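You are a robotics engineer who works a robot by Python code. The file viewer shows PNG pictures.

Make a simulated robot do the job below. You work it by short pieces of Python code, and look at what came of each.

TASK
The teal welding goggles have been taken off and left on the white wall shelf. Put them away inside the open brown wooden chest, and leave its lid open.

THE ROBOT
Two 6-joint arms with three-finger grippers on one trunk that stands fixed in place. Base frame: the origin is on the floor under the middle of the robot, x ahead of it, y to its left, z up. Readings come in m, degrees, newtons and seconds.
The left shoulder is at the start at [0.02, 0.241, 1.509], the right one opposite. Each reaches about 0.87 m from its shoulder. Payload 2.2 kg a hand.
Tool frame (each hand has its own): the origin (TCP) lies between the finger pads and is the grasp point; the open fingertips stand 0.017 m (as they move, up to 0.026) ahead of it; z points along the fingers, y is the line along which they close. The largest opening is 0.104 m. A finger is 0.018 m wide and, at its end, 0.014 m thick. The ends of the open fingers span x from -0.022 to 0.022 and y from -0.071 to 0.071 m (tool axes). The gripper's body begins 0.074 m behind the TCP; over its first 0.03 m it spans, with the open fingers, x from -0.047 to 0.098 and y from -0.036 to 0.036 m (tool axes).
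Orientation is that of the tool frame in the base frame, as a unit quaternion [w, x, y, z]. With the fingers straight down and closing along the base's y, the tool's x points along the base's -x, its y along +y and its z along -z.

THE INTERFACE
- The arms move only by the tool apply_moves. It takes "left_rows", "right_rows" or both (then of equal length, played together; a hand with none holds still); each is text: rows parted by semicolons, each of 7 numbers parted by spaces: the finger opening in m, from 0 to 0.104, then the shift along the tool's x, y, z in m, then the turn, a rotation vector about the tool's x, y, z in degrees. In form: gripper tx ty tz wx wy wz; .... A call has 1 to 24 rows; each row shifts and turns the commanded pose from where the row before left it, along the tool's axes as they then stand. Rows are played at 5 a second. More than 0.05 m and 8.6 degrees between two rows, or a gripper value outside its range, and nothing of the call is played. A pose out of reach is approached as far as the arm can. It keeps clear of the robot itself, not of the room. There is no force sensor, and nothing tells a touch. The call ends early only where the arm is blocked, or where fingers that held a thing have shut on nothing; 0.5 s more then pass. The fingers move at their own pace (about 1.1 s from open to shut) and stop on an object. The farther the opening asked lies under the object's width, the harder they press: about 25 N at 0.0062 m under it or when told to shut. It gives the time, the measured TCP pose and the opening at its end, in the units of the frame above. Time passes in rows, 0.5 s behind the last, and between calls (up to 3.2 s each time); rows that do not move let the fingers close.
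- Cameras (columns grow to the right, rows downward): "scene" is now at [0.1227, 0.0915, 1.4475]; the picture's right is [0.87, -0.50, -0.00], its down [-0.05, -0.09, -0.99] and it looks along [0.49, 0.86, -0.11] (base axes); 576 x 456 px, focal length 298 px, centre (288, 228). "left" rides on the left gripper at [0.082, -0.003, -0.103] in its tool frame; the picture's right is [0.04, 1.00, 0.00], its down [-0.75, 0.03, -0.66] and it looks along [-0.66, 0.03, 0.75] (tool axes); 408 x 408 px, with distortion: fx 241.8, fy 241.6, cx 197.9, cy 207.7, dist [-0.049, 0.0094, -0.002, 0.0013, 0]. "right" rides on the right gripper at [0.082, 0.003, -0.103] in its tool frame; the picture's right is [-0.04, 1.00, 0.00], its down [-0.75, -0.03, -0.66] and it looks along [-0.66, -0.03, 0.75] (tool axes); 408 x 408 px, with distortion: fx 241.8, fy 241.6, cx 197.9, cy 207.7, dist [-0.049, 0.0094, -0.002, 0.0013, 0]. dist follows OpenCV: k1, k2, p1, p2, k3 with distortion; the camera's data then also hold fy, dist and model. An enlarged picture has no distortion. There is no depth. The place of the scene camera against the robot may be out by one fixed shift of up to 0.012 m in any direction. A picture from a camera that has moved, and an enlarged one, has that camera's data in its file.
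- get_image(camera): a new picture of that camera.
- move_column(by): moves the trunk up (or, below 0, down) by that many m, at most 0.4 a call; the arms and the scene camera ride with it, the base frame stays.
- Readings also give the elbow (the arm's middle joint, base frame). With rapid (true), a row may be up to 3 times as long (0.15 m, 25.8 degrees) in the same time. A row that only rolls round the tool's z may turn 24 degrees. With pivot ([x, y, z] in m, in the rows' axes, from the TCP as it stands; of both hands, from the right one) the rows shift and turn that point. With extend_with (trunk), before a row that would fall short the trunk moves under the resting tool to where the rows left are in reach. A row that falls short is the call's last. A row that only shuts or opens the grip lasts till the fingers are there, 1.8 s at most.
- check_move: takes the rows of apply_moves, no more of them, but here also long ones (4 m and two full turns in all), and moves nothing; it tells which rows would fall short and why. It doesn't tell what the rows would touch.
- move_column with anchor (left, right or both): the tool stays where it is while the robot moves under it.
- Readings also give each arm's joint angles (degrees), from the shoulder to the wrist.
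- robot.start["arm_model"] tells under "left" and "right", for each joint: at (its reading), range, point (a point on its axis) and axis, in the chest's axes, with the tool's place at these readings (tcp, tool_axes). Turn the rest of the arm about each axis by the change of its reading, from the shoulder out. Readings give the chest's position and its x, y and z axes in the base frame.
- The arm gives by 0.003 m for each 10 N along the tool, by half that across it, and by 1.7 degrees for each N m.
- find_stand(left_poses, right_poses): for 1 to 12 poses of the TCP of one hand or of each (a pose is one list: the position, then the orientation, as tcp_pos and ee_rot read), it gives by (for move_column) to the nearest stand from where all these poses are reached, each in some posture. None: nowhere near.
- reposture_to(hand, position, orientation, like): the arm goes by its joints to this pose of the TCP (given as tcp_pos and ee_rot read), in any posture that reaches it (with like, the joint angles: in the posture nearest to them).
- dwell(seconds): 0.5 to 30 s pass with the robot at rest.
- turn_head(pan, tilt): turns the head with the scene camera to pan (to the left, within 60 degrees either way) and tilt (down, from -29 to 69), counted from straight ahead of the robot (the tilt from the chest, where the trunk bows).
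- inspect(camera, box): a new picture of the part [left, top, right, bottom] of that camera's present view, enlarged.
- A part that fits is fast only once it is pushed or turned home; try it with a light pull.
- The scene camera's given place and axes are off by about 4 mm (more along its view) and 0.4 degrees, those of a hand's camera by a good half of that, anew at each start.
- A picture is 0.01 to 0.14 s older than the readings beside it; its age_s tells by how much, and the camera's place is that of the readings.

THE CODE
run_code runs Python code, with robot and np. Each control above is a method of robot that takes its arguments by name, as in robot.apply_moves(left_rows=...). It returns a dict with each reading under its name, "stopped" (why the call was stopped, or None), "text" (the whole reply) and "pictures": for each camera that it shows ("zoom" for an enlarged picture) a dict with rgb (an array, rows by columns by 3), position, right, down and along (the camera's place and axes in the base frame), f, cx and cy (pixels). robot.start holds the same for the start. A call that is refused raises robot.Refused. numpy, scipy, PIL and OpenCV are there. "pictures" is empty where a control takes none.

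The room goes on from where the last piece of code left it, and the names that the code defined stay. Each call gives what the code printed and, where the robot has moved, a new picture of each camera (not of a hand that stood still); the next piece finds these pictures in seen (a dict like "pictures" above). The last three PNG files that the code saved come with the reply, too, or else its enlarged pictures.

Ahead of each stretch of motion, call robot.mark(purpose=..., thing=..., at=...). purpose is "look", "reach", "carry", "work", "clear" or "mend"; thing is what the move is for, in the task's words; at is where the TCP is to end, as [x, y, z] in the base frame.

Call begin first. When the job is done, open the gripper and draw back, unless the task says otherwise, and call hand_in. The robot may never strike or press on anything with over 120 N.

Request:
begin()

```text
The code runs in /workdir/runs/start0.
time: 0.0
left_tcp_pos: [0.0411, 0.3051, 0.6941]
left_ee_rot: [0.05, 0.013, 0.998, 0.037]
left_opening: 0.104
left_joint angles: [-28.1, 5.3, 0.0, 58.3, 0.4, -24.4, 0.8]
left_elbow: [-0.115, 0.2752, 1.1903]
right_tcp_pos: [0.5148, -0.2413, 1.1174]
right_ee_rot: [0.0, 0.0, 1.0, 0.001]
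right_opening: 0.1041
right_joint angles: [29.3, 0.0, 0.0, 85.5, 0.0, -114.7, 0.0]
right_elbow: [0.2188, -0.2426, 1.2239]
trunk travel left (down, up): [-0.701, 0.041]
chest position: [-0.0001, 0.0006, 1.5084]
chest axes: [[1.0, 0.0, -0.0006], [0.0, 1.0, 0.0], [0.0006, 0.0, 1.0]]
head pan, tilt: [60.2, 6.1]
at 0 s; pictures: scene, right, left
```

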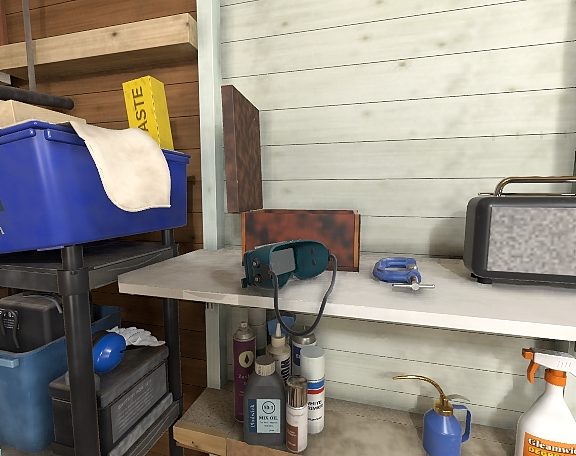

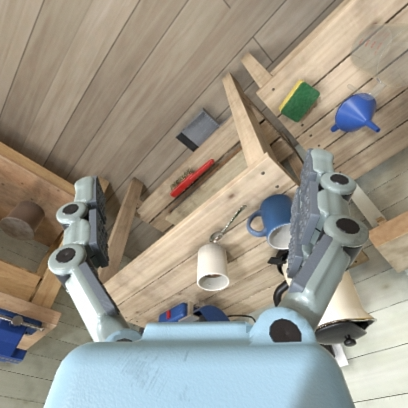

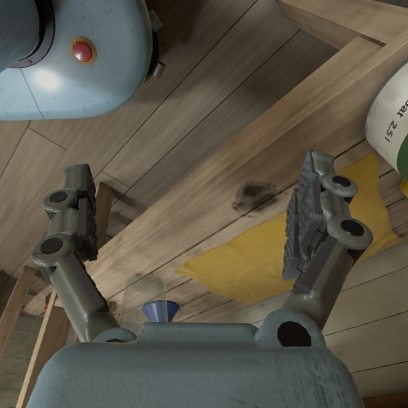

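```python
import json
print(robot.start.keys())
print(robot.start['arm_model'])
for k,v in robot.start['pictures'].items():
    print(k,{a:b for a,b in v.items() if a!='rgb'})
r=robot.inspect(camera='scene',box=[200,170,400,350])
print(r['text'])
r2=robot.inspect(camera='scene',box=[130,60,480,350])
```

```text
dict_keys(['stopped', 'text', 'time', 'left_tcp_pos', 'left_ee_rot', 'left_opening', 'left_joint angles', 'left_elbow', 'right_tcp_pos', 'right_ee_rot', 'right_opening', 'right_joint angles', 'right_elbow', 'trunk travel left (down, up)', 'chest position', 'chest axes', 'head pan, tilt', 'pictures', 'arm_model'])
{'left': {'at': [-28.07, 5.3, 0.0, 58.27, 0.43, -24.43, 0.78], 'range': [[-66.0, 170.0], [-23.0, 147.0], [0.0, 0.0], [2.0, 144.0], [-164.0, 164.0], [-115.0, 115.0], [-172.0, 172.0]], 'point': [[0.0197, 0.1701, 0.0003], [0.0197, 0.2411, 0.0003], [-0.0285, 0.2506, -0.0902], [-0.1142, 0.2728, -0.3156], [-0.0893, 0.2801, -0.4182], [0.0193, 0.2906, -0.604], [0.0249, 0.2947, -0.6585]], 'axis': [[0.0, -1.0, 0.0], [0.8824, 0.0, -0.4704], [0.0, 0.0, 0.0], [-0.0434, -0.9957, -0.0815], [-0.5042, -0.0486, 0.8622], [-0.037, -0.9963, -0.0778], [-0.1021, -0.0737, 0.992]], 'slides': [False, False, False, False, False, False, False], 'tcp': [0.041, 0.3062, -0.8145], 'tool_axes': [[-0.9945, 0.0311, -0.1001], [0.0235, 0.9968, 0.0764], [0.1021, 0.0737, -0.992]]}, 'right': {'at': [29.28, 0.0, 0.0, 85.47, 0.0, -114.72, 0.0], 'range': [[-66.0, 170.0], [-23.0, 147.0], [0.0, 0.0], [2.0, 144.0], [-164.0, 164.0], [-115.0, 115.0], [-172.0, 172.0]], 'point': [[0.0197, -0.1703, 0.0002], [0.0197, -0.2413, 0.0002], [0.0701, -0.2412, -0.0896], [0.2142, -0.2412, -0.2842], [0.319, -0.2412, -0.2694], [0.5146, -0.2413, -0.1792], [0.5146, -0.2413, -0.2342]], 'axis': [[0.0, -1.0, 0.0], [-0.8721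, 0.0, -0.4893], [0.0, 0.0, 0.0], [0.0, -1.0, 0.0], [0.9081, 0.0, 0.4188], [0.0, -1.0, 0.0], [0.0007, 0.0, -1.0]], 'slides': [False, False, False, False, False, False, False], 'tcp': [0.5147, -0.2413, -0.3913], 'tool_axes': [[-1.0, 0.0001, -0.0007], [0.0001, 1.0, 0.0], [0.0007, 0.0, -1.0]]}}
scene {'position': array([0.1227, 0.0915, 1.4475]), 'right': array([ 8.674e-01, -4.976e-01, -1.000e-04]), 'down': array([-0.0533, -0.0926, -0.9943]), 'along': array([ 0.4947,  0.8625, -0.1069]), 'f': 297.6, 'cx': 288.0, 'cy': 228.0, 'age_s': 0.044}
right {'position': array([ 0.4322, -0.2373,  1.2195]), 'right': array([3.980e-02, 9.992e-01, 2.000e-04]), 'down': array([ 0.7533, -0.0302,  0.6569]), 'along': array([ 0.6565, -0.026 , -0.7539]), 'f': 241.8, 'cx': 197.9, 'cy': 207.7, 'fy': 241.6, 'dist': array([-0.049 ,  0.0094, -0.002 ,  0.0013,  0.    ]), 'model': 'radial', 'age_s': 0.021}
left {'position': array([-0.0509,  0.2965,  0.7879]), 'right': array([-0.0171,  0.9974,  0.0704]), 'down': array([ 0.6834, -0.0397,  0.729 ]), 'along': array([ 0.7299,  0.0606, -0.6809]), 'f': 241.8, 'cx': 197.9, 'cy': 207.7, 'fy': 241.6, 'dist': array([-0.049 ,  0.0094, -0.002 ,  0.0013,  0.    ]), 'model': 'radial', 'age_s': 0.028}
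2.53 times; it has an f, cx and cy of its own
at 0 s; pictures: 002_zoom.png, 003_zoom.png
```

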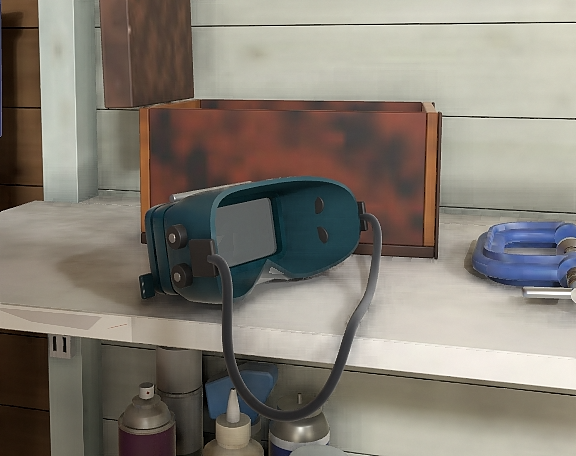

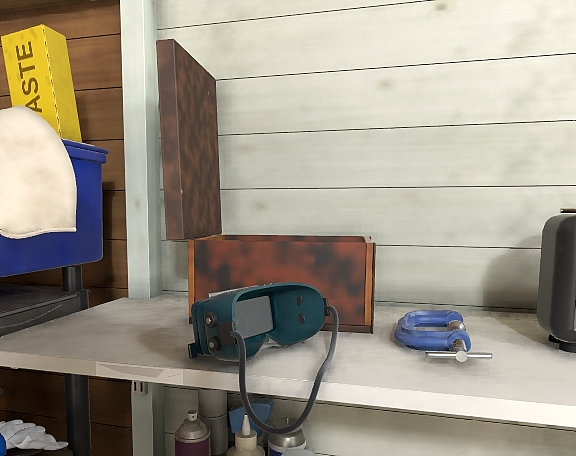

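```python
from PIL import Image
import pickle
P={}
def zoom(name,cam,box):
    r=robot.inspect(camera=cam,box=box)
    p=r['pictures']['zoom']
    P[name]=p
    Image.fromarray(p['rgb']).save(name+'.png')
    print(name,{a:b for a,b in p.items() if a!='rgb'},p['rgb'].shape)
    return p
P['s0']=robot.start['pictures']['scene']
P['z0']=r['pictures']['zoom']; P['z0w']=r2['pictures']['zoom']
zoom('g0','scene',[230,225,345,316])
zoom('c0l','scene',[210,180,306,256])
zoom('c0r','scene',[290,200,386,276])
```

```text
g0 {'position': array([0.1227, 0.0915, 1.4475]), 'right': array([ 8.674e-01, -4.976e-01, -1.000e-04]), 'down': array([-0.0533, -0.0926, -0.9943]), 'along': array([ 0.4947,  0.8625, -0.1069]), 'f': 1490.4, 'cx': 290.5, 'cy': 15.1, 'age_s': 0.044} (456, 576, 3)
c0l {'position': array([0.1227, 0.0915, 1.4475]), 'right': array([ 8.674e-01, -4.976e-01, -1.000e-04]), 'down': array([-0.0533, -0.0926, -0.9943]), 'along': array([ 0.4947,  0.8625, -0.1069]), 'f': 1785.4, 'cx': 468.0, 'cy': 288.0, 'age_s': 0.044} (456, 576, 3)
c0r {'position': array([0.1227, 0.0915, 1.4475]), 'right': array([ 8.674e-01, -4.976e-01, -1.000e-04]), 'down': array([-0.0533, -0.0926, -0.9943]), 'along': array([ 0.4947,  0.8625, -0.1069]), 'f': 1785.4, 'cx': -12.0, 'cy': 168.0, 'age_s': 0.044} (456, 576, 3)
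at 0 s; pictures: g0.png, c0l.png, c0r.png
```

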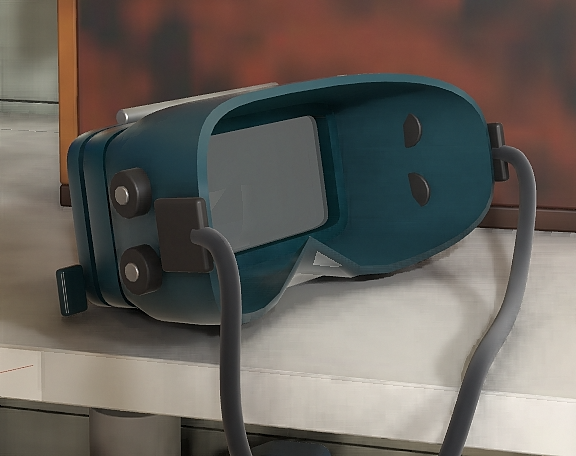

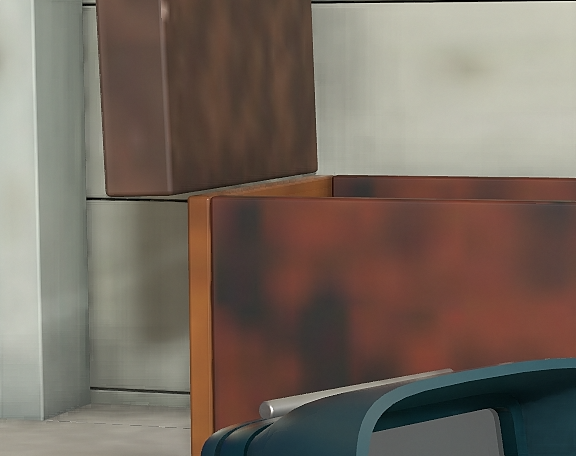

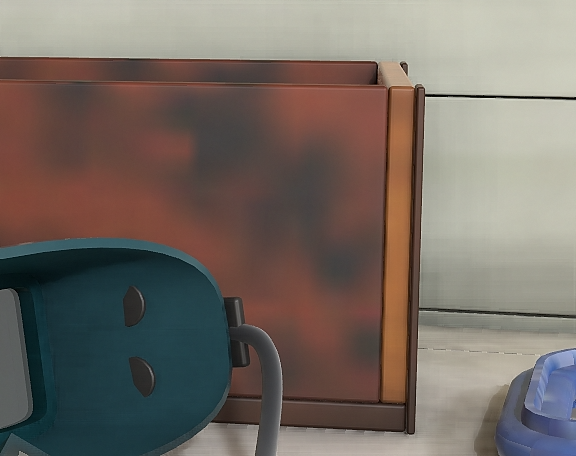

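```python
zoom('sh0l','scene',[100,235,260,330]);
zoom('cl0','scene',[355,235,451,311]);
zoom('lid0','scene',[190,70,310,165]);
zoom('st0','scene',[250,275,346,351]);
robot.mark(purpose='look',thing='teal welding goggles and brown wooden chest',at=[0.041,0.305,0.734])
r=robot.move_column(by=0.04)
print(r['text'])
P['s1']=robot.get_image(camera='scene')['pictures']['scene']
zoom('g1','scene',[230,245,345,336])
zoom('c1l','scene',[210,197,306,273])
zoom('c1r','scene',[290,217,386,293])
```

```text
sh0l {'position': array([0.1227, 0.0915, 1.4475]), 'right': array([ 8.674e-01, -4.976e-01, -1.000e-04]), 'down': array([-0.0533, -0.0926, -0.9943]), 'along': array([ 0.4947,  0.8625, -0.1069]), 'f': 1071.2, 'cx': 676.8, 'cy': 31.8, 'age_s': 0.044} (456, 576, 3)
cl0 {'position': array([0.1227, 0.0915, 1.4475]), 'right': array([ 8.674e-01, -4.976e-01, -1.000e-04]), 'down': array([-0.0533, -0.0926, -0.9943]), 'along': array([ 0.4947,  0.8625, -0.1069]), 'f': 1785.4, 'cx': -402.0, 'cy': -42.0, 'age_s': 0.044} (456, 576, 3)
lid0 {'position': array([0.1227, 0.0915, 1.4475]), 'right': array([ 8.674e-01, -4.976e-01, -1.000e-04]), 'down': array([-0.0533, -0.0926, -0.9943]), 'along': array([ 0.4947,  0.8625, -0.1069]), 'f': 1428.3, 'cx': 470.4, 'cy': 758.4, 'age_s': 0.044} (456, 576, 3)
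st0 {'position': array([0.1227, 0.0915, 1.4475]), 'right': array([ 8.674e-01, -4.976e-01, -1.000e-04]), 'down': array([-0.0533, -0.0926, -0.9943]), 'along': array([ 0.4947,  0.8625, -0.1069]), 'f': 1785.4, 'cx': 228.0, 'cy': -282.0, 'age_s': 0.044} (456, 576, 3)
time: 1.1
left_tcp_pos: [0.0414, 0.3058, 0.7339]
left_ee_rot: [0.05, 0.013, 0.998, 0.037]
left_opening: 0.104
left_joint angles: [-28.1, 5.2, 0.0, 58.3, 0.4, -24.4, 0.8]
left_elbow: [-0.1155, 0.2739, 1.2327]
right_tcp_pos: [0.5147, -0.2417, 1.1557]
right_ee_rot: [0.0, 0.0, 1.0, 0.001]
right_opening: 0.1041
right_joint angles: [29.2, 0.0, 0.0, 85.4, -0.1, -114.7, 0.0]
right_elbow: [0.2119, -0.2414, 1.2666]
trunk travel left (down, up): [-0.741, 0.001]
chest position: [-0.0004, -0.0001, 1.5491]
chest axes: [[1.0, 0.0, 0.0005], [0.0, 1.0, 0.0], [-0.0005, 0.0, 1.0]]
head pan, tilt: [60.2, 6.1]
g1 {'position': array([0.1227, 0.0914, 1.4876]), 'right': array([ 8.674e-01, -4.976e-01, -2.000e-04]), 'down': array([-0.0534, -0.0926, -0.9943]), 'along': array([ 0.4947,  0.8625, -0.1069]), 'f': 1490.4, 'cx': 290.5, 'cy': -85.0, 'age_s': 0.04} (456, 576, 3)
c1l {'position': array([0.1227, 0.0914, 1.4876]), 'right': array([ 8.674e-01, -4.976e-01, -2.000e-04]), 'down': array([-0.0534, -0.0926, -0.9943]), 'along': array([ 0.4947,  0.8625, -0.1069]), 'f': 1785.4, 'cx': 468.0, 'cy': 186.0, 'age_s': 0.04} (456, 576, 3)
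c1r {'position': array([0.1227, 0.0914, 1.4876]), 'right': array([ 8.674e-01, -4.976e-01, -2.000e-04]), 'down': array([-0.0534, -0.0926, -0.9943]), 'along': array([ 0.4947,  0.8625, -0.1069]), 'f': 1785.4, 'cx': -12.0, 'cy': 66.0, 'age_s': 0.04} (456, 576, 3)
at 1 s; pictures: scene, right, left, g1.png, c1l.png, c1r.png
```

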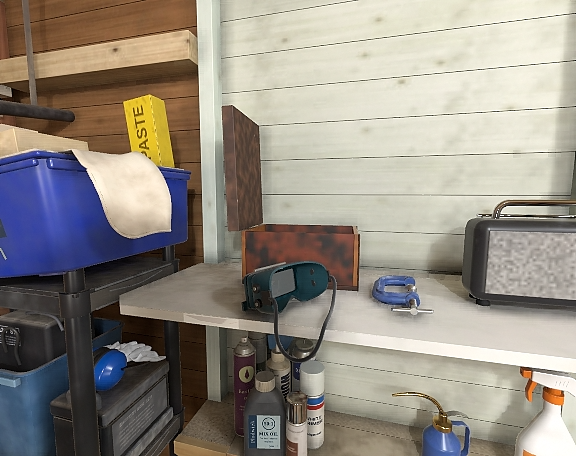

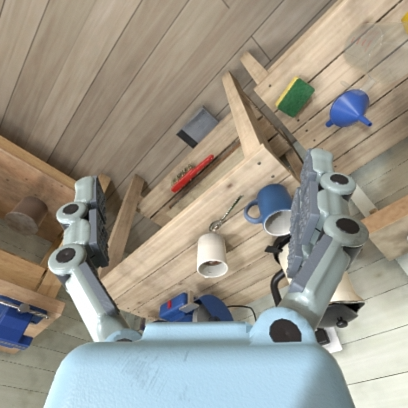

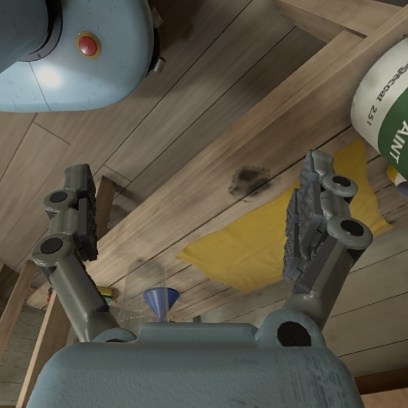

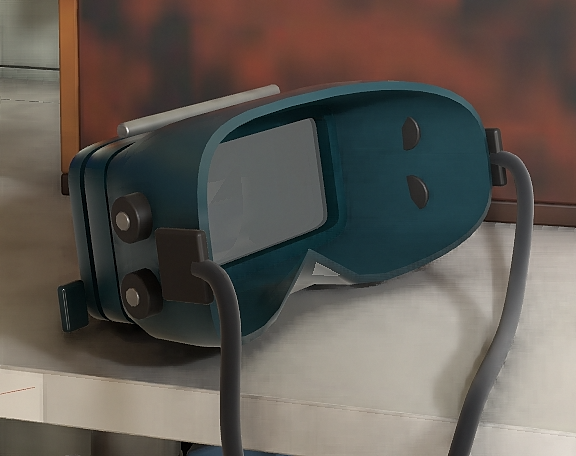

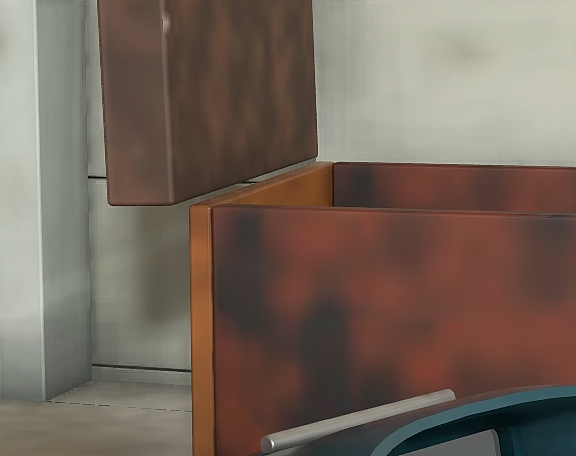

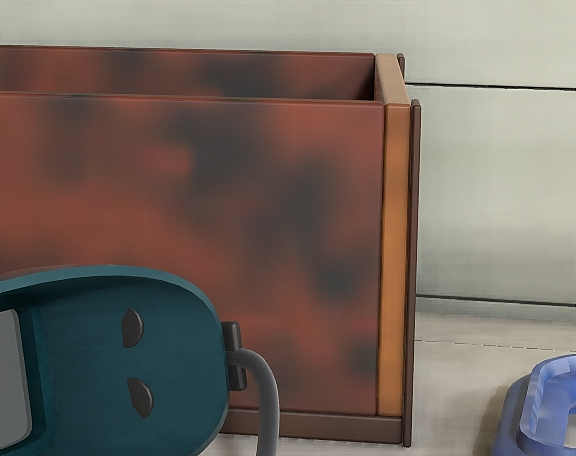

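```python
import cv2
from scipy.spatial.transform import Rotation as Rot
np.set_printoptions(precision=4,suppress=True)
def ray(p,uv):
    u,v=uv
    if 'dist' in p and p.get('dist') is not None:
        K=np.array([[p['f'],0,p['cx']],[0,p.get('fy',p['f']),p['cy']],[0,0,1]])
        x,y=cv2.undistortPoints(np.array([[[u,v]]],float),K,np.array(p['dist'],float))[0,0]
    else:
        x,y=(u-p['cx'])/p['f'],(v-p['cy'])/p['f']
    d=np.array(p['right'])*x+np.array(p['down'])*y+np.array(p['along'])
    return np.array(p['position']),d/np.linalg.norm(d)
def proj(p,X):
    X=np.atleast_2d(X)-np.array(p['position'])
    c=np.stack([X@p['right'],X@p['down'],X@p['along']],1)
    if 'dist' in p and p.get('dist') is not None:
        K=np.array([[p['f'],0,p['cx']],[0,p.get('fy',p['f']),p['cy']],[0,0,1]])
        return cv2.projectPoints(c,np.zeros(3),np.zeros(3),K,np.array(p['dist'],float))[0][:,0]
    return np.stack([c[:,0]/c[:,2]*p['f']+p['cx'],c[:,1]/c[:,2]*p['f']+p['cy']],1)
def tri(*obs):
    A=np.zeros((3,3));b=np.zeros(3)
    for p,uv in obs:
        if isinstance(p,str):p=P[p]
        o,d=ray(p,uv);M=np.eye(3)-np.outer(d,d);A+=M;b+=M@o
    X=np.linalg.solve(A,b)
    return X
def onz(p,uv,z):
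    if isinstance(p,str):p=P[p]
    o,d=ray(p,uv);return o+d*(z-o[2])/d[2]
def match(a,uv,b,uv2,w=14,s=8):
    A=cv2.cvtColor(P[a]['rgb'],cv2.COLOR_RGB2GRAY).astype(np.float32);B=cv2.cvtColor(P[b]['rgb'],cv2.COLOR_RGB2GRAY).astype(np.float32)
    T=cv2.getRectSubPix(A,(2*w+1,2*w+1),tuple(map(float,uv)));S=cv2.getRectSubPix(B,(2*(w+s)+1,2*(w+s)+1),tuple(map(float,uv2)))
    R=cv2.matchTemplate(S,T,cv2.TM_CCOEFF_NORMED);R2=cv2.resize(R,None,fx=11,fy=11,interpolation=cv2.INTER_CUBIC)
    _,m,_,l=cv2.minMaxLoc(R2)
    return np.array([uv2[0]+(l[0]-5)/11-s,uv2[1]+(l[1]-5)/11-s]),m
def T(name,a,uv,b,uv2,**k):
    u2,m=match(a,uv,b,uv2,**k);X=tri((a,uv),(b,u2));print(name,u2.round(1),round(m,2),X);return X
zoom('sh1l','scene',[100,255,260,350]);
zoom('cl1','scene',[355,255,451,331]);
zoom('lid1','scene',[190,87,310,182]);
zoom('st1','scene',[250,298,346,374]);
T('chest FL top','c0l',(211,197),'c1l',(213,207))
T('chest BL top','c0l',(333,177),'c1l',(334,163))
T('lid F low','c0l',(168,194),'c1l',(170,204))
T('lid F low outer','c0l',(107,195),'c1l',(109,205))
T('lid B low','c0l',(316,171),'c1l',(317,156))
T('chest FR top','c0r',(388,88),'c1r',(385,104))
T('chest FR post','c0r',(420,87),'c1r',(416,102))
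T('chest BR top','c0r',(378,63),'c1r',(375,54))
T('chest FR bottom','c0r',(408,432),'c1r',(404,445))
T('chest FR bottom plate','c0r',(383,402),'c1r',(378,415))
T('rivet1','g0',(121,195),'g1',(122,220))
T('rivet2','g0',(131,272),'g1',(133,297))
T('hinge l','g0',(122,116),'g1',(123,130))
T('hinge r','g0',(275,85),'g1',(277,89),w=7)
T('vent1','g0',(412,130),'g1',(411,133),w=20)
T('vent2','g0',(418,189),'g1',(417,192),w=20)
T('strap r','g0',(497,152),'g1',(495,157))
T('strap l','g0',(197,236),'g1',(198,268))
T('tab','g0',(70,290),'g1',(73,305),w=26)
T('nose','g0',(311,237),'g1',(309,250))
T('lens TR','g0',(314,118),'g1',(314,120))
T('lens BR','g0',(326,222),'g1',(326,222))
for n in ['sh','cl','st']:
    Image.fromarray(np.hstack([P[n+'0'+('l' if n=='sh' else '')]['rgb'],P[n+'1'+('l' if n=='sh' else '')]['rgb']])).save('pair_'+n+'.png')
```

```text
sh1l {'position': array([0.1227, 0.0914, 1.4876]), 'right': array([ 0.8674, -0.4976, -0.0002]), 'down': array([-0.0534, -0.0926, -0.9943]), 'along': array([ 0.4947,  0.8625, -0.1069]), 'f': 1071.2, 'cx': 676.8, 'cy': -40.2, 'age_s': 0.04} (456, 576, 3)
cl1 {'position': array([0.1227, 0.0914, 1.4876]), 'right': array([ 0.8674, -0.4976, -0.0002]), 'down': array([-0.0534, -0.0926, -0.9943]), 'along': array([ 0.4947,  0.8625, -0.1069]), 'f': 1785.4, 'cx': -402.0, 'cy': -162.0, 'age_s': 0.04} (456, 576, 3)
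lid1 {'position': array([0.1227, 0.0914, 1.4876]), 'right': array([ 0.8674, -0.4976, -0.0002]), 'down': array([-0.0534, -0.0926, -0.9943]), 'along': array([ 0.4947,  0.8625, -0.1069]), 'f': 1428.3, 'cx': 470.4, 'cy': 676.8, 'age_s': 0.04} (456, 576, 3)
st1 {'position': array([0.1227, 0.0914, 1.4876]), 'right': array([ 0.8674, -0.4976, -0.0002]), 'down': array([-0.0534, -0.0926, -0.9943]), 'along': array([ 0.4947,  0.8625, -0.1069]), 'f': 1785.4, 'cx': 228.0, 'cy': -420.0, 'age_s': 0.04} (456, 576, 3)
chest FL top [211.8 200.5] 0.56 [0.3738 0.7248 1.4096]
chest BL top [333.3 164. ] 0.99 [0.4689 0.817  1.4114]
lid F low [167.7 204. ] 0.51 [0.3457 0.6954 1.4129]
lid F low outer [108.8 200.4] 0.72 [0.336  0.7328 1.411 ]
lid B low [316.2 157.3] 0.95 [0.4654 0.8274 1.4138]
chest FR top [384.5 104.9] 0.9 [0.5353 0.5422 1.4103]
chest FR post [416.  104.6] 0.78 [0.5419 0.5342 1.4108]
chest BR top [375.3  54.9] 0.98 [0.6436 0.667  1.4108]
chest FR bottom [404.3 444.7] 0.98 [0.5409 0.5346 1.2938]
chest FR bottom plate [379.6 414.6] 0.97 [0.5352 0.541  1.3035]
rivet1 [122.3 221. ] 0.87 [0.3021 0.5097 1.343 ]
rivet2 [132.  297.2] 0.81 [0.3036 0.5063 1.3192]
hinge l [122.9 129.3] 0.88 [0.3254 0.5622 1.3576]
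hinge r [274.7  87.5] 0.71 [0.399  0.5853 1.3597]
vent1 [410.2 132.8] 0.9 [0.4413 0.5542 1.3433]
vent2 [416.2 191.5] 0.92 [0.4418 0.5506 1.321 ]
strap r [494.9 157.5] 0.96 [0.4597 0.5253 1.338 ]
strap l [197.2 268.6] 0.92 [0.3111 0.4752 1.3367]
tab [ 71.1 304.5] 0.91 [0.3021 0.5543 1.3013]
nose [302.3 241.6] 0.8 [0.3954 0.555  1.3075]
lens TR [314.1 120.8] 0.97 [0.4097 0.5737 1.3477]
lens BR [325.1 223. ] 0.97 [0.4143 0.5726 1.3069]
at 1 s; pictures: pair_sh.png, pair_cl.png, pair_st.png
```

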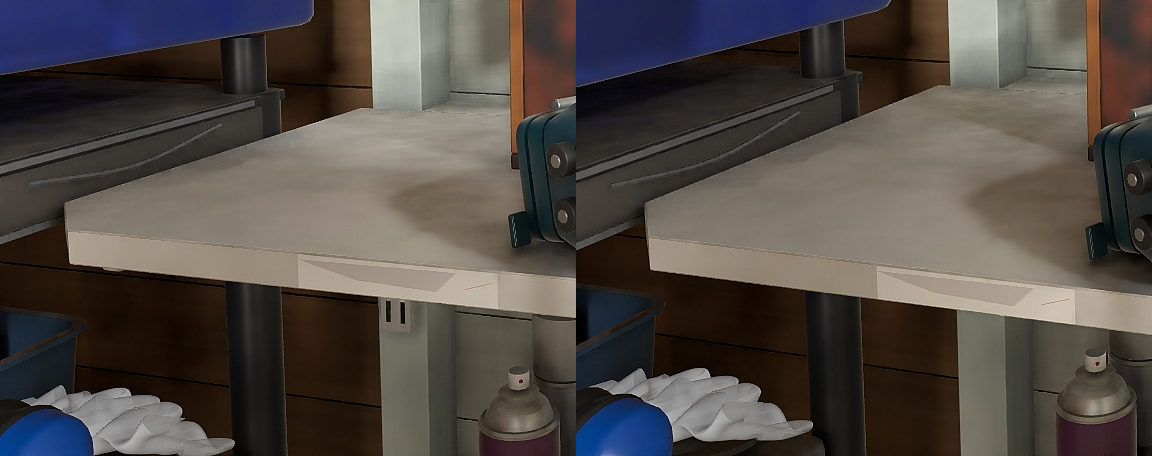

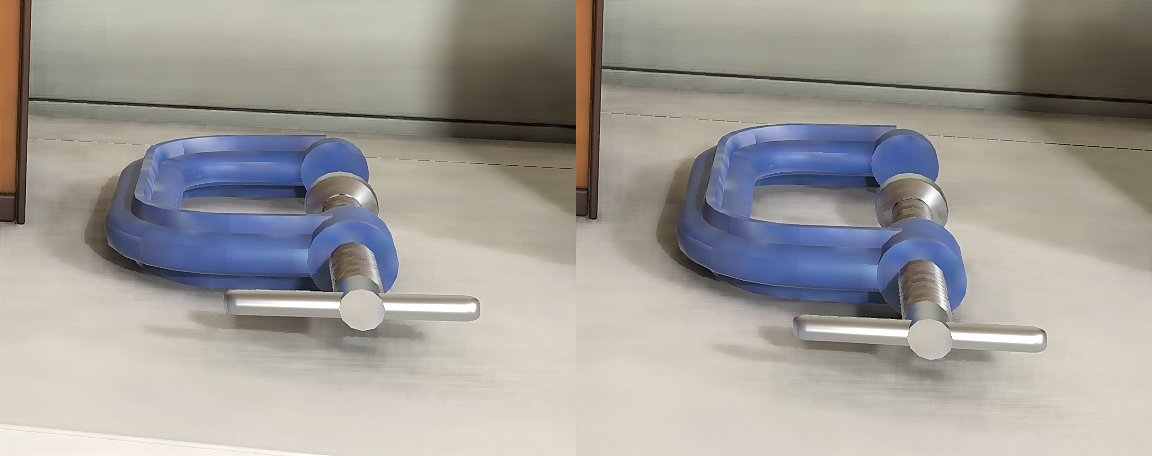

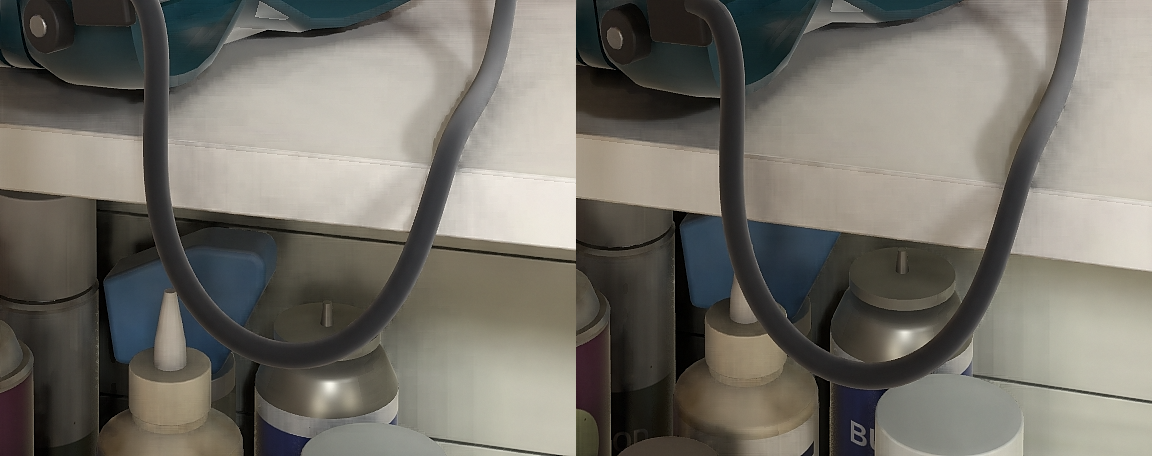

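```python
T('clamp end','cl0',(362,309),'cl1',(930-576,339),w=26)
T('shelf mark','sh0l',(299,257),'sh1l',(877-576,269),w=10)
T('shelf mark2','sh0l',(498,275),'sh1l',(1075-576,291),w=10)
T('shelf corner','sh0l',(70,264),'sh1l',(650-576,270),w=10)
T('strap bottom','st0',(295,353),'st1',(872-576,375),w=20)
zs=1.293
for nm,a,uv in [('edge l','sh1l',(647-576,236)),('edge m','sh1l',(877-576,265)),('edge m2','sh1l',(1075-576,287)),('edge st','st1',(575,203)),('edge r','s1',(575,358)),('back l','sh1l',(940-576,86)),('wall','c1r',(500,317)),('wall','c1l',(140,385))]:
    print(nm,onz(a,uv,zs))
zt=1.4105
for nm,a,uv in [('FL outer','c1l',(190,206)),('FL','c1l',(213,207)),('BL','c1l',(334,163)),('FR','c1r',(385,103)),('FR outer','c1r',(410,105)),('BR','c1r',(375,54)),('BR outer','c1r',(398,54))]:
    print(nm,onz(a,uv,zt))
print('FR bottom',onz('c1r',(404,446),zs))
print('FL bottom',onz('g1',(62,195),zs),onz('g0',(61,206),zs))
Image.fromarray(np.hstack([P['lid0']['rgb'],P['lid1']['rgb']])).save('pair_lid.png')
```

```text
clamp end [354.1 338. ] 0.87 [0.5182 0.3835 1.3077]
shelf mark [302.2 268.9] 0.91 [0.2102 0.5936 1.2918]
shelf mark2 [499.3 291. ] 0.98 [0.281  0.5251 1.2915]
shelf corner [ 74.8 270.2] 0.99 [0.1183 0.6866 1.2769]
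strap bottom [304.4 370.5] 0.66 [0.3444 0.4428 1.2477]
edge l [0.1175 0.6916 1.293 ]
edge m [0.2101 0.5956 1.293 ]
edge m2 [0.2812 0.5259 1.293 ]
edge st [0.3991 0.4059 1.293 ]
edge r [0.5928 0.2144 1.293 ]
back l [0.327  0.9575 1.293 ]
wall [0.7031 0.6488 1.293 ]
wall [0.4172 0.9349 1.293 ]
FL outer [0.3573 0.7049 1.4105]
FL [0.3634 0.6978 1.4105]
BL [0.4753 0.8298 1.4105]
FR [0.5376 0.5447 1.4105]
FR outer [0.5413 0.5365 1.4105]
BR [0.648  0.6722 1.4105]
BR outer [0.6566 0.6673 1.4105]
FR bottom [0.5414 0.5354 1.293 ]
FL bottom [0.3557 0.702  1.293 ] [0.3564 0.7031 1.293 ]
at 1 s; pictures: pair_lid.png
```

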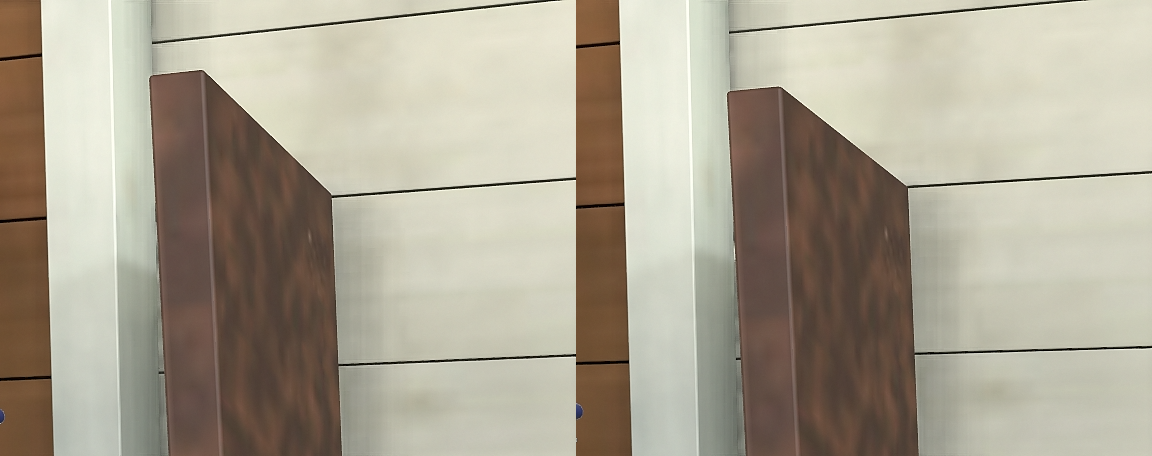

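```python
robot.mark(purpose='look',thing='lower shelves along the way of the left hand',at=[0.041,0.306,0.734])
r=robot.turn_head(pan=45,tilt=40)
print(r['text'])
P['s2']=robot.get_image(camera='scene')['pictures']['scene']
print({a:b for a,b in P['s2'].items() if a!='rgb'})
```

```text
time: 2.5
left_tcp_pos: [0.0413, 0.3061, 0.7338]
left_ee_rot: [0.05, 0.013, 0.998, 0.037]
left_opening: 0.104
left_joint angles: [-28.1, 5.3, 0.0, 58.2, 0.4, -24.4, 0.8]
left_elbow: [-0.1155, 0.2739, 1.2327]
right_tcp_pos: [0.5147, -0.2416, 1.1562]
right_ee_rot: [0.0, 0.0, 1.0, 0.001]
right_opening: 0.1041
right_joint angles: [29.2, -0.1, 0.0, 85.4, -0.1, -114.7, 0.0]
right_elbow: [0.2119, -0.2414, 1.2666]
trunk travel left (down, up): [-0.741, 0.001]
chest position: [-0.0005, -0.0001, 1.5492]
chest axes: [[1.0, 0.0, 0.0006], [0.0, 1.0, 0.0], [-0.0006, 0.0, 1.0]]
head pan, tilt: [45.0, 40.1]
{'position': array([0.1374, 0.0673, 1.4265]), 'right': array([ 0.7069, -0.7073, -0.0001]), 'down': array([-0.4555, -0.4551, -0.7651]), 'along': array([ 0.5411,  0.5409, -0.6439]), 'f': 297.6, 'cx': 288.0, 'cy': 228.0, 'age_s': 0.03}
at 3 s; pictures: scene
```

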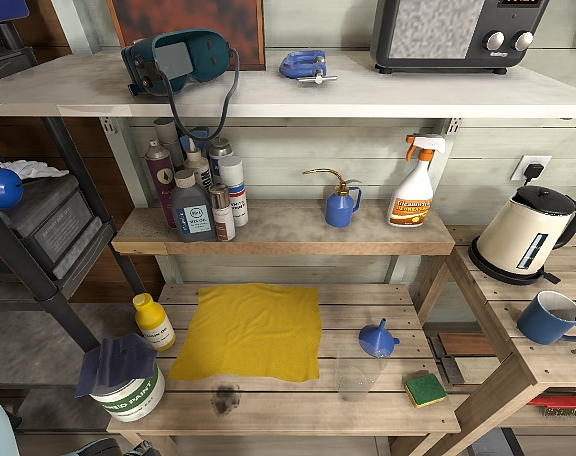

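```python
print('mid shelf L corner',tri(('s0',(173,427)),('s2',(111,242))),tri(('s1',(174,441)),('s2',(111,242))))
print('mix oil label',tri(('s0',(268,415)),('s1',(268,430)),('s2',(197,220))))
print('clamp',tri(('cl0',(362,309)),('s2',(318.5,79))))
L0=robot.start['pictures']['left'];R0=robot.start['pictures']['right']
print('stain',tri((L0,(252,196)),('s2',(226,399))))
print('cloth corner',tri((L0,(177,270)),('s2',(318,380))))
print('mug',tri((R0,(283,237)),('s2',(557,302))))
print('table corner',tri((R0,(268,152)),('s2',(536,380))))
print('black rack post',tri(('s0',(74,272)),('s1',(74,294))))
zoom('g2','scene',[115,20,250,127]);
zoom('g2w','scene',[100,0,300,158]);
```

```text
mid shelf L corner [0.2163 0.8292 0.8748] [0.2173 0.8346 0.8714]
mix oil label [0.4223 0.7156 0.9019]
clamp [0.5214 0.3854 1.307 ]
stain [0.252  0.4293 0.4847]
cloth corner [0.4769 0.2775 0.4995]
mug [ 0.8261 -0.0709  0.88  ]
table corner [ 0.671  -0.1057  0.7986]
black rack post [0.0487 0.7321 1.3128]
g2 {'position': array([0.1374, 0.0673, 1.4265]), 'right': array([ 0.7069, -0.7073, -0.0001]), 'down': array([-0.4555, -0.4551, -0.7651]), 'along': array([ 0.5411,  0.5409, -0.6439]), 'f': 1268.1, 'cx': 737.6, 'cy': 886.4, 'age_s': 0.03} (456, 576, 3)
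g2w {'position': array([0.1374, 0.0673, 1.4265]), 'right': array([ 0.7069, -0.7073, -0.0001]), 'down': array([-0.4555, -0.4551, -0.7651]), 'along': array([ 0.5411,  0.5409, -0.6439]), 'f': 857.0, 'cx': 541.4, 'cy': 656.6, 'age_s': 0.03} (456, 576, 3)
at 3 s; pictures: g2.png, g2w.png
```

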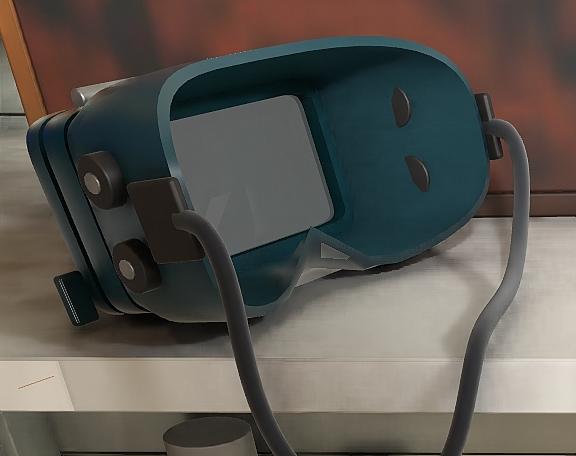

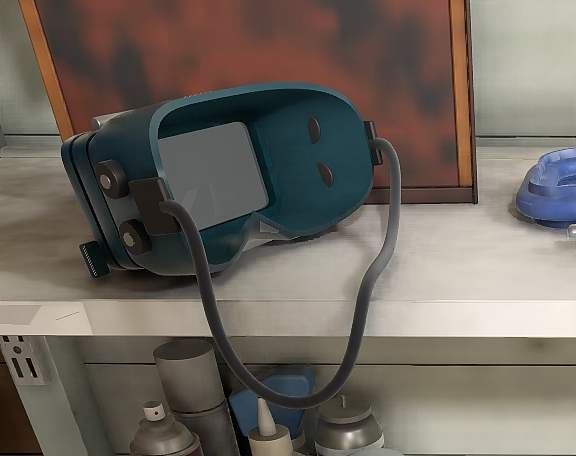

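```python
print('rivet1',tri(('g0',(121,195)),('g1',(122.3,221)),('g2',(92,183))))
print('rivet2',tri(('g0',(131,272)),('g1',(132,297.2)),('g2',(126,269))))
print('hinge l',tri(('g0',(122,116)),('g1',(123,130)),('g2',(76,97))))
print('vent1',tri(('g0',(412,130)),('g1',(410.2,132.8)),('g2',(401,107))))
print('vent2',tri(('g0',(418,189)),('g1',(416.2,191.5)),('g2',(417,173))))
print('strap r',tri(('g0',(497,152)),('g1',(495,157.5)),('g2',(490,127))))
print('strap l',tri(('g0',(197,236)),('g1',(197.2,268.6)),('g2',(181,220))))
print('tab',tri(('g0',(71,290)),('g1',(73,305)),('g2',(76,298))))
print('lens TR',tri(('g0',(314,118)),('g1',(314,120.8)),('g2',(297,97))))
print('lens BR',tri(('g0',(326,222)),('g1',(325,223)),('g2',(332,219))))
print('nose',tri(('g0',(311,237)),('g1',(309,250)),('g2',(312,229))))
print('chest FR bottom',tri(('c0r',(408,432)),('c1r',(404.3,444.7)),('g2w',(474,203))))
print('shelf mark2',tri(('sh0l',(498,275)),('sh1l',(499.3,291)),('g2',(59,362))))
from scipy.interpolate import splprep,splev
def curve3(a,pa,b,pb):
    tck,_=splprep(np.array(pb,float).T,s=3);B=np.array(splev(np.linspace(0,1,600),tck)).T
    out=[]
    for uv in pa:
        o,d=ray(P[a],uv);best=None
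        for q in B:
            o2,d2=ray(P[b],q);n=np.cross(d,o2-o);n/=np.linalg.norm(n);e=abs(n@d2)
            if best is None or e<best[0]:best=(e,q)
        X=tri((a,uv),(b,best[1]));out.append(X);print(uv,best[1].round(0),X)
    return np.array(out)
rim=curve3('g1',[(215,132),(230,120),(260,104),(290,95),(320,87),(350,83),(385,80),(420,83),(450,92)],'g2',[(157,110),(160,90),(170,75),(190,64),(220,58),(260,49),(300,41),(340,37),(380,36),(410,40),(440,53),(465,77)])
for n in ['g1','g2']:
    im=P[n]['rgb'][20:340,20:400].astype(float)/255
    Image.fromarray((im**0.6*255).astype(np.uint8)).resize((1140,960),Image.BICUBIC).save(n+'_big.png')
```

```text
rivet1 [0.3055 0.5165 1.341 ]
rivet2 [0.3068 0.5127 1.317 ]
hinge l [0.3276 0.5668 1.3564]
vent1 [0.4471 0.5619 1.3412]
vent2 [0.446  0.5559 1.3194]
strap r [0.4681 0.5351 1.3351]
strap l [0.3149 0.4817 1.3345]
tab [0.3043 0.5574 1.3001]
lens TR [0.4144 0.5809 1.3459]
lens BR [0.4218 0.5845 1.3028]
nose [0.3853 0.5346 1.3127]
chest FR bottom [0.5473 0.5408 1.2913]
shelf mark2 [0.2832 0.5298 1.2896]
(215, 132) [167.  79.] [0.3377 0.5158 1.3654]
(230, 120) [183.  67.] [0.3465 0.5218 1.3671]
(260, 104) [219.  58.] [0.3676 0.5398 1.3663]
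(290, 95) [253.  51.] [0.3836 0.5465 1.3663]
(320, 87) [286.  44.] [0.3988 0.5511 1.3666]
(350, 83) [318.  39.] [0.4098 0.5479 1.3675]
(385, 80) [356.  35.] [0.4232 0.5449 1.3677]
(420, 83) [393.  37.] [0.4335 0.537  1.3669]
(450, 92) [425.  46.] [0.4402 0.5274 1.3647]
at 3 s; pictures: g1_big.png, g2_big.png
```

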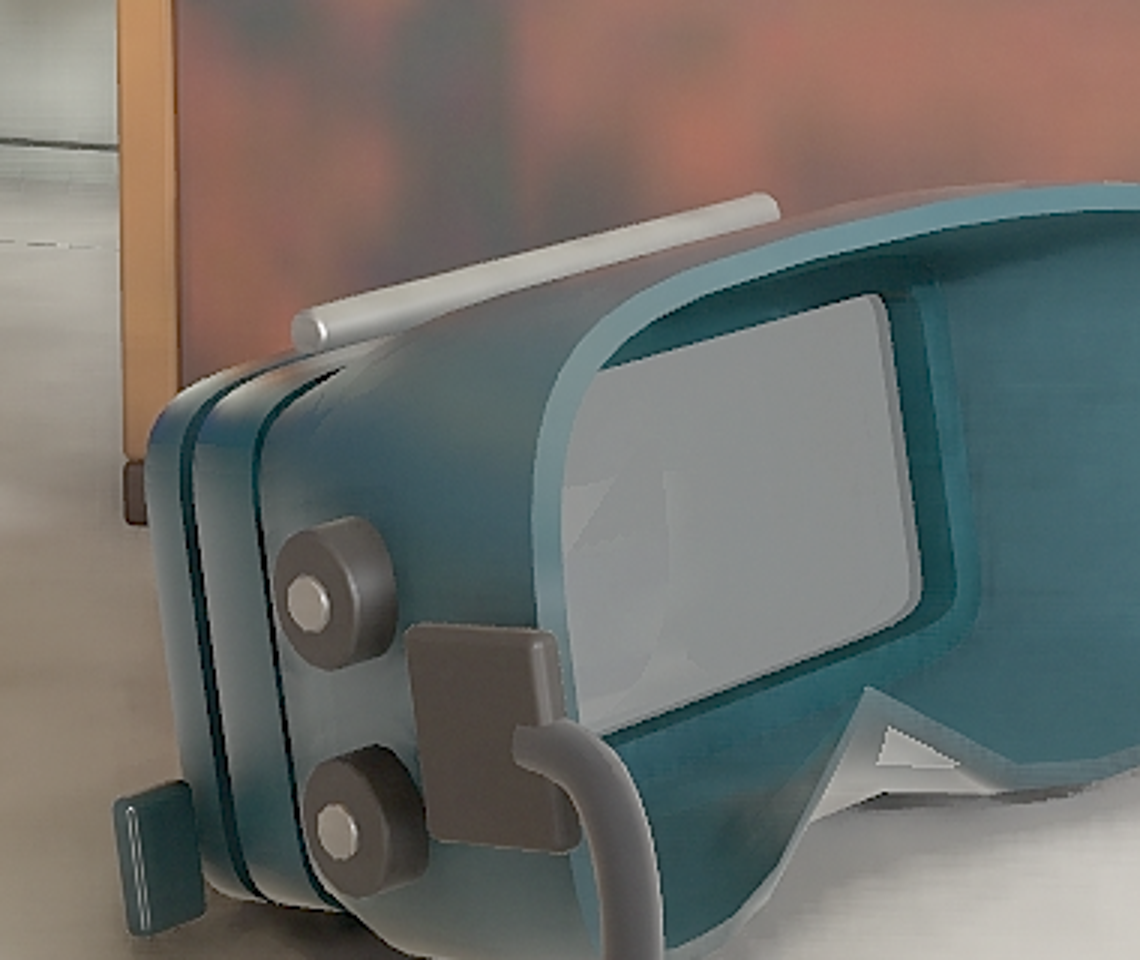

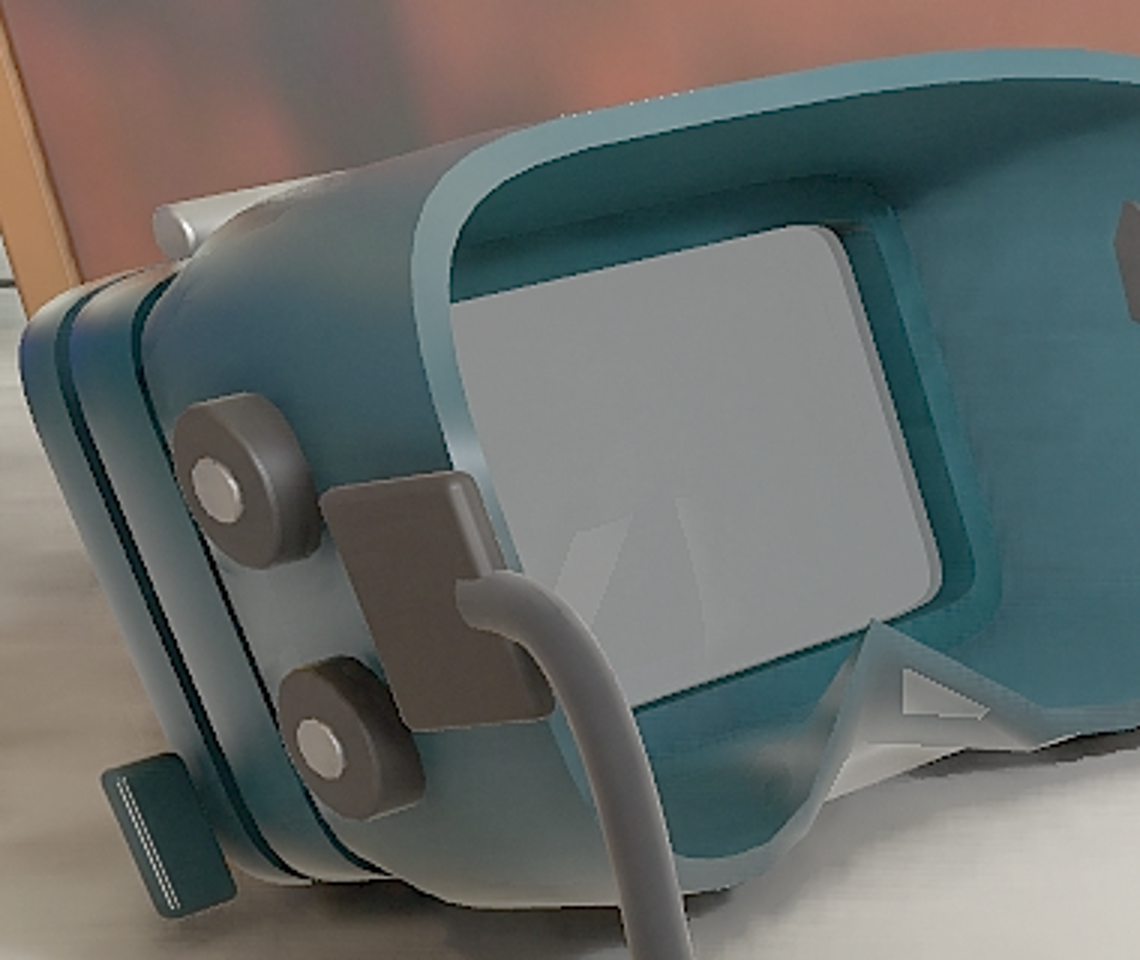

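```python
from scipy.optimize import least_squares
AM=robot.start['arm_model']
CH=np.array([-0.0005,-0.0001,1.5492])
def fk(q,hand='left',ch=None,pts=False):
    m=AM[hand];ch=CH if ch is None else ch
    R=np.eye(3);t=np.zeros(3);ps=[]
    for i in range(7):
        p=np.array(m['point'][i]);a=np.array(m['axis'][i])
        ps.append(R@p+t+ch)
        if np.linalg.norm(a)<.5: continue
        Ri=Rot.from_rotvec(a/np.linalg.norm(a)*np.radians(q[i]-m['at'][i])).as_matrix()
        t=t+R@(p-Ri@p);R=R@Ri
    X=R@np.array(m['tcp'])+t+ch
    RT=R@np.array(m['tool_axes']).T
    u,_,vt=np.linalg.svd(RT);RT=u@vt
    return (X,RT,np.array(ps)) if pts else (X,RT)
def q2R(q): return Rot.from_quat([q[1],q[2],q[3],q[0]]).as_matrix()
def R2q(R):
    x,y,z,w=Rot.from_matrix(R).as_quat();return [w,x,y,z]
q0=np.array(r['left_joint angles'])
print(fk(q0),q2R(r['left_ee_rot']))
idx=[0,1,3,4,5,6]
def ik(X,R,seed,hand='left',ch=None,lim=True):
    rg=np.array(AM[hand]['range'])[idx]
    if not lim: rg=np.array([[-200,200],[-90,170],[0,170],[-400,400],[-179,179],[-400,400]])
    def f(x):
        q=np.zeros(7);q[idx]=x;x_,R_=fk(q,hand,ch)
        return np.r_[(x_-X)*10,Rot.from_matrix(R_@R.T).as_rotvec()]
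    s=least_squares(f,np.clip(np.array(seed,float)[idx],rg[:,0]+.01,rg[:,1]-.01),bounds=(rg[:,0],rg[:,1]))
    q=np.zeros(7);q[idx]=s.x;return q,np.linalg.norm(s.fun)
def az(a): return np.array([np.cos(np.radians(a)),np.sin(np.radians(a)),0])
def toolR(yaz,leany=0,leanx=0):
    # y azimuth; z leans toward +y by leany, toward +x by leanx
    y=az(yaz);z=np.array([0,0,-1.]);x=np.cross(y,z)
    R=np.stack([x,y,z],1)
    return R@Rot.from_euler('x',-leany,degrees=True).as_matrix()@Rot.from_euler('y',leanx,degrees=True).as_matrix()
G=np.array([0.372,0.566,1.35])
for ly in [-8,0,8]:
  for lx in [0,-10,-20,-30]:
    for dz in [0,0.08,0.21]:
        q,e=ik(G+[0,0,dz],toolR(109,ly,lx),[40,40,0,90,0,-100,0],lim=False);print(ly,lx,dz,q.round(0),round(e,3))
```

```text
(array([0.0396, 0.3062, 0.7345]), array([[-0.9946,  0.0236,  0.1009],
       [ 0.0312,  0.9968,  0.0739],
       [-0.0989,  0.0767, -0.9921]])) [[-0.9947  0.0222  0.1008]
 [ 0.0296  0.9969  0.0725]
 [-0.0988  0.0751 -0.9923]]
-8 0 0 [  2.  90.   0.  94.  98. -90.  23.] 0.023
-8 0 0.08 [  26.   79.    0.   93.   88. -113.   25.] 0.0
-8 0 0.21 [  66.   57.    0.   82.   60. -150.   18.] 0.0
-8 -10 0 [  2.  90.   0.  96.  94. -88.  25.] 0.172
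-8 -10 0.08 [ 15.  90.   0.  96.  95. -99.  26.] 0.121
-8 -10 0.21 [  58.   67.    0.   90.   73. -136.   25.] 0.0
-8 -20 0 [  2.  90.   0.  99.  89. -87.  30.] 0.319
-8 -20 0.08 [ 16.  90.   0.  99.  91. -98.  30.] 0.266
-8 -20 0.21 [  37.   90.    0.   98.   93. -106.   29.] 0.016
-8 -30 0 [  2.  90.   0. 104.  82. -86.  37.] 0.459
-8 -30 0.08 [ 16.  90.   0. 103.  86. -97.  34.] 0.408
-8 -30 0.21 [  37.   90.    0.  101.   89. -105.   32.] 0.158
0 0 0 [  11.   80.    0.   98.   82. -102.   27.] 0.0
0 0 0.08 [  32.   72.    0.   96.   75. -123.   25.] 0.0
0 0 0.21 [  67.   54.    0.   85.   45. -154.   10.] 0.0
0 -10 0 [  2.  90.   0. 102.  86. -90.  31.] 0.124
0 -10 0.08 [  15.   90.    0.  101.   88. -100.   30.] 0.073
0 -10 0.21 [  60.   62.    0.   93.   61. -142.   20.] 0.0
0 -20 0 [  2.  90.   0. 105.  80. -89.  35.] 0.265
0 -20 0.08 [ 15.  90.   0. 104.  84. -99.  33.] 0.215
0 -20 0.21 [  47.   78.    0.  102.   77. -122.   27.] 0.0
0 -30 0 [  0.  90.   0. 110.  72. -88.  43.] 0.396
0 -30 0.08 [ 15.  90.   0. 109.  78. -98.  37.] 0.352
0 -30 0.21 [  37.   90.    0.  106.   84. -106.   31.] 0.111
8 0 0 [  18.   71.    0.  101.   67. -115.   27.] 0.0
8 0 0.08 [  35.   66.    0.   99.   62. -132.   23.] 0.0
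8 0 0.21 [  67.   50.    0.   88.   27. -156.   -3.] 0.0
8 -10 0 [  1.  90.   0. 106.  78. -91.  35.] 0.067
8 -10 0.08 [  15.   90.    0.  106.   82. -101.   32.] 0.02
8 -10 0.21 [  61.   58.    0.   96.   46. -147.   11.] 0.0
8 -20 0 [  0.  90.   0. 110.  72. -90.  39.] 0.201
8 -20 0.08 [  14.   90.    0.  109.   77. -100.   35.] 0.159
8 -20 0.21 [  52.   70.    0.  105.   63. -132.   22.] 0.0
8 -30 0 [ -1.  90.   0. 115.  64. -90.  46.] 0.327
8 -30 0.08 [  13.   90.    0.  113.   71. -100.   39.] 0.293
8 -30 0.21 [  36.   90.    0.  110.   78. -107.   30.] 0.065
at 3 s; pictures: none, as the robot has not moved
```

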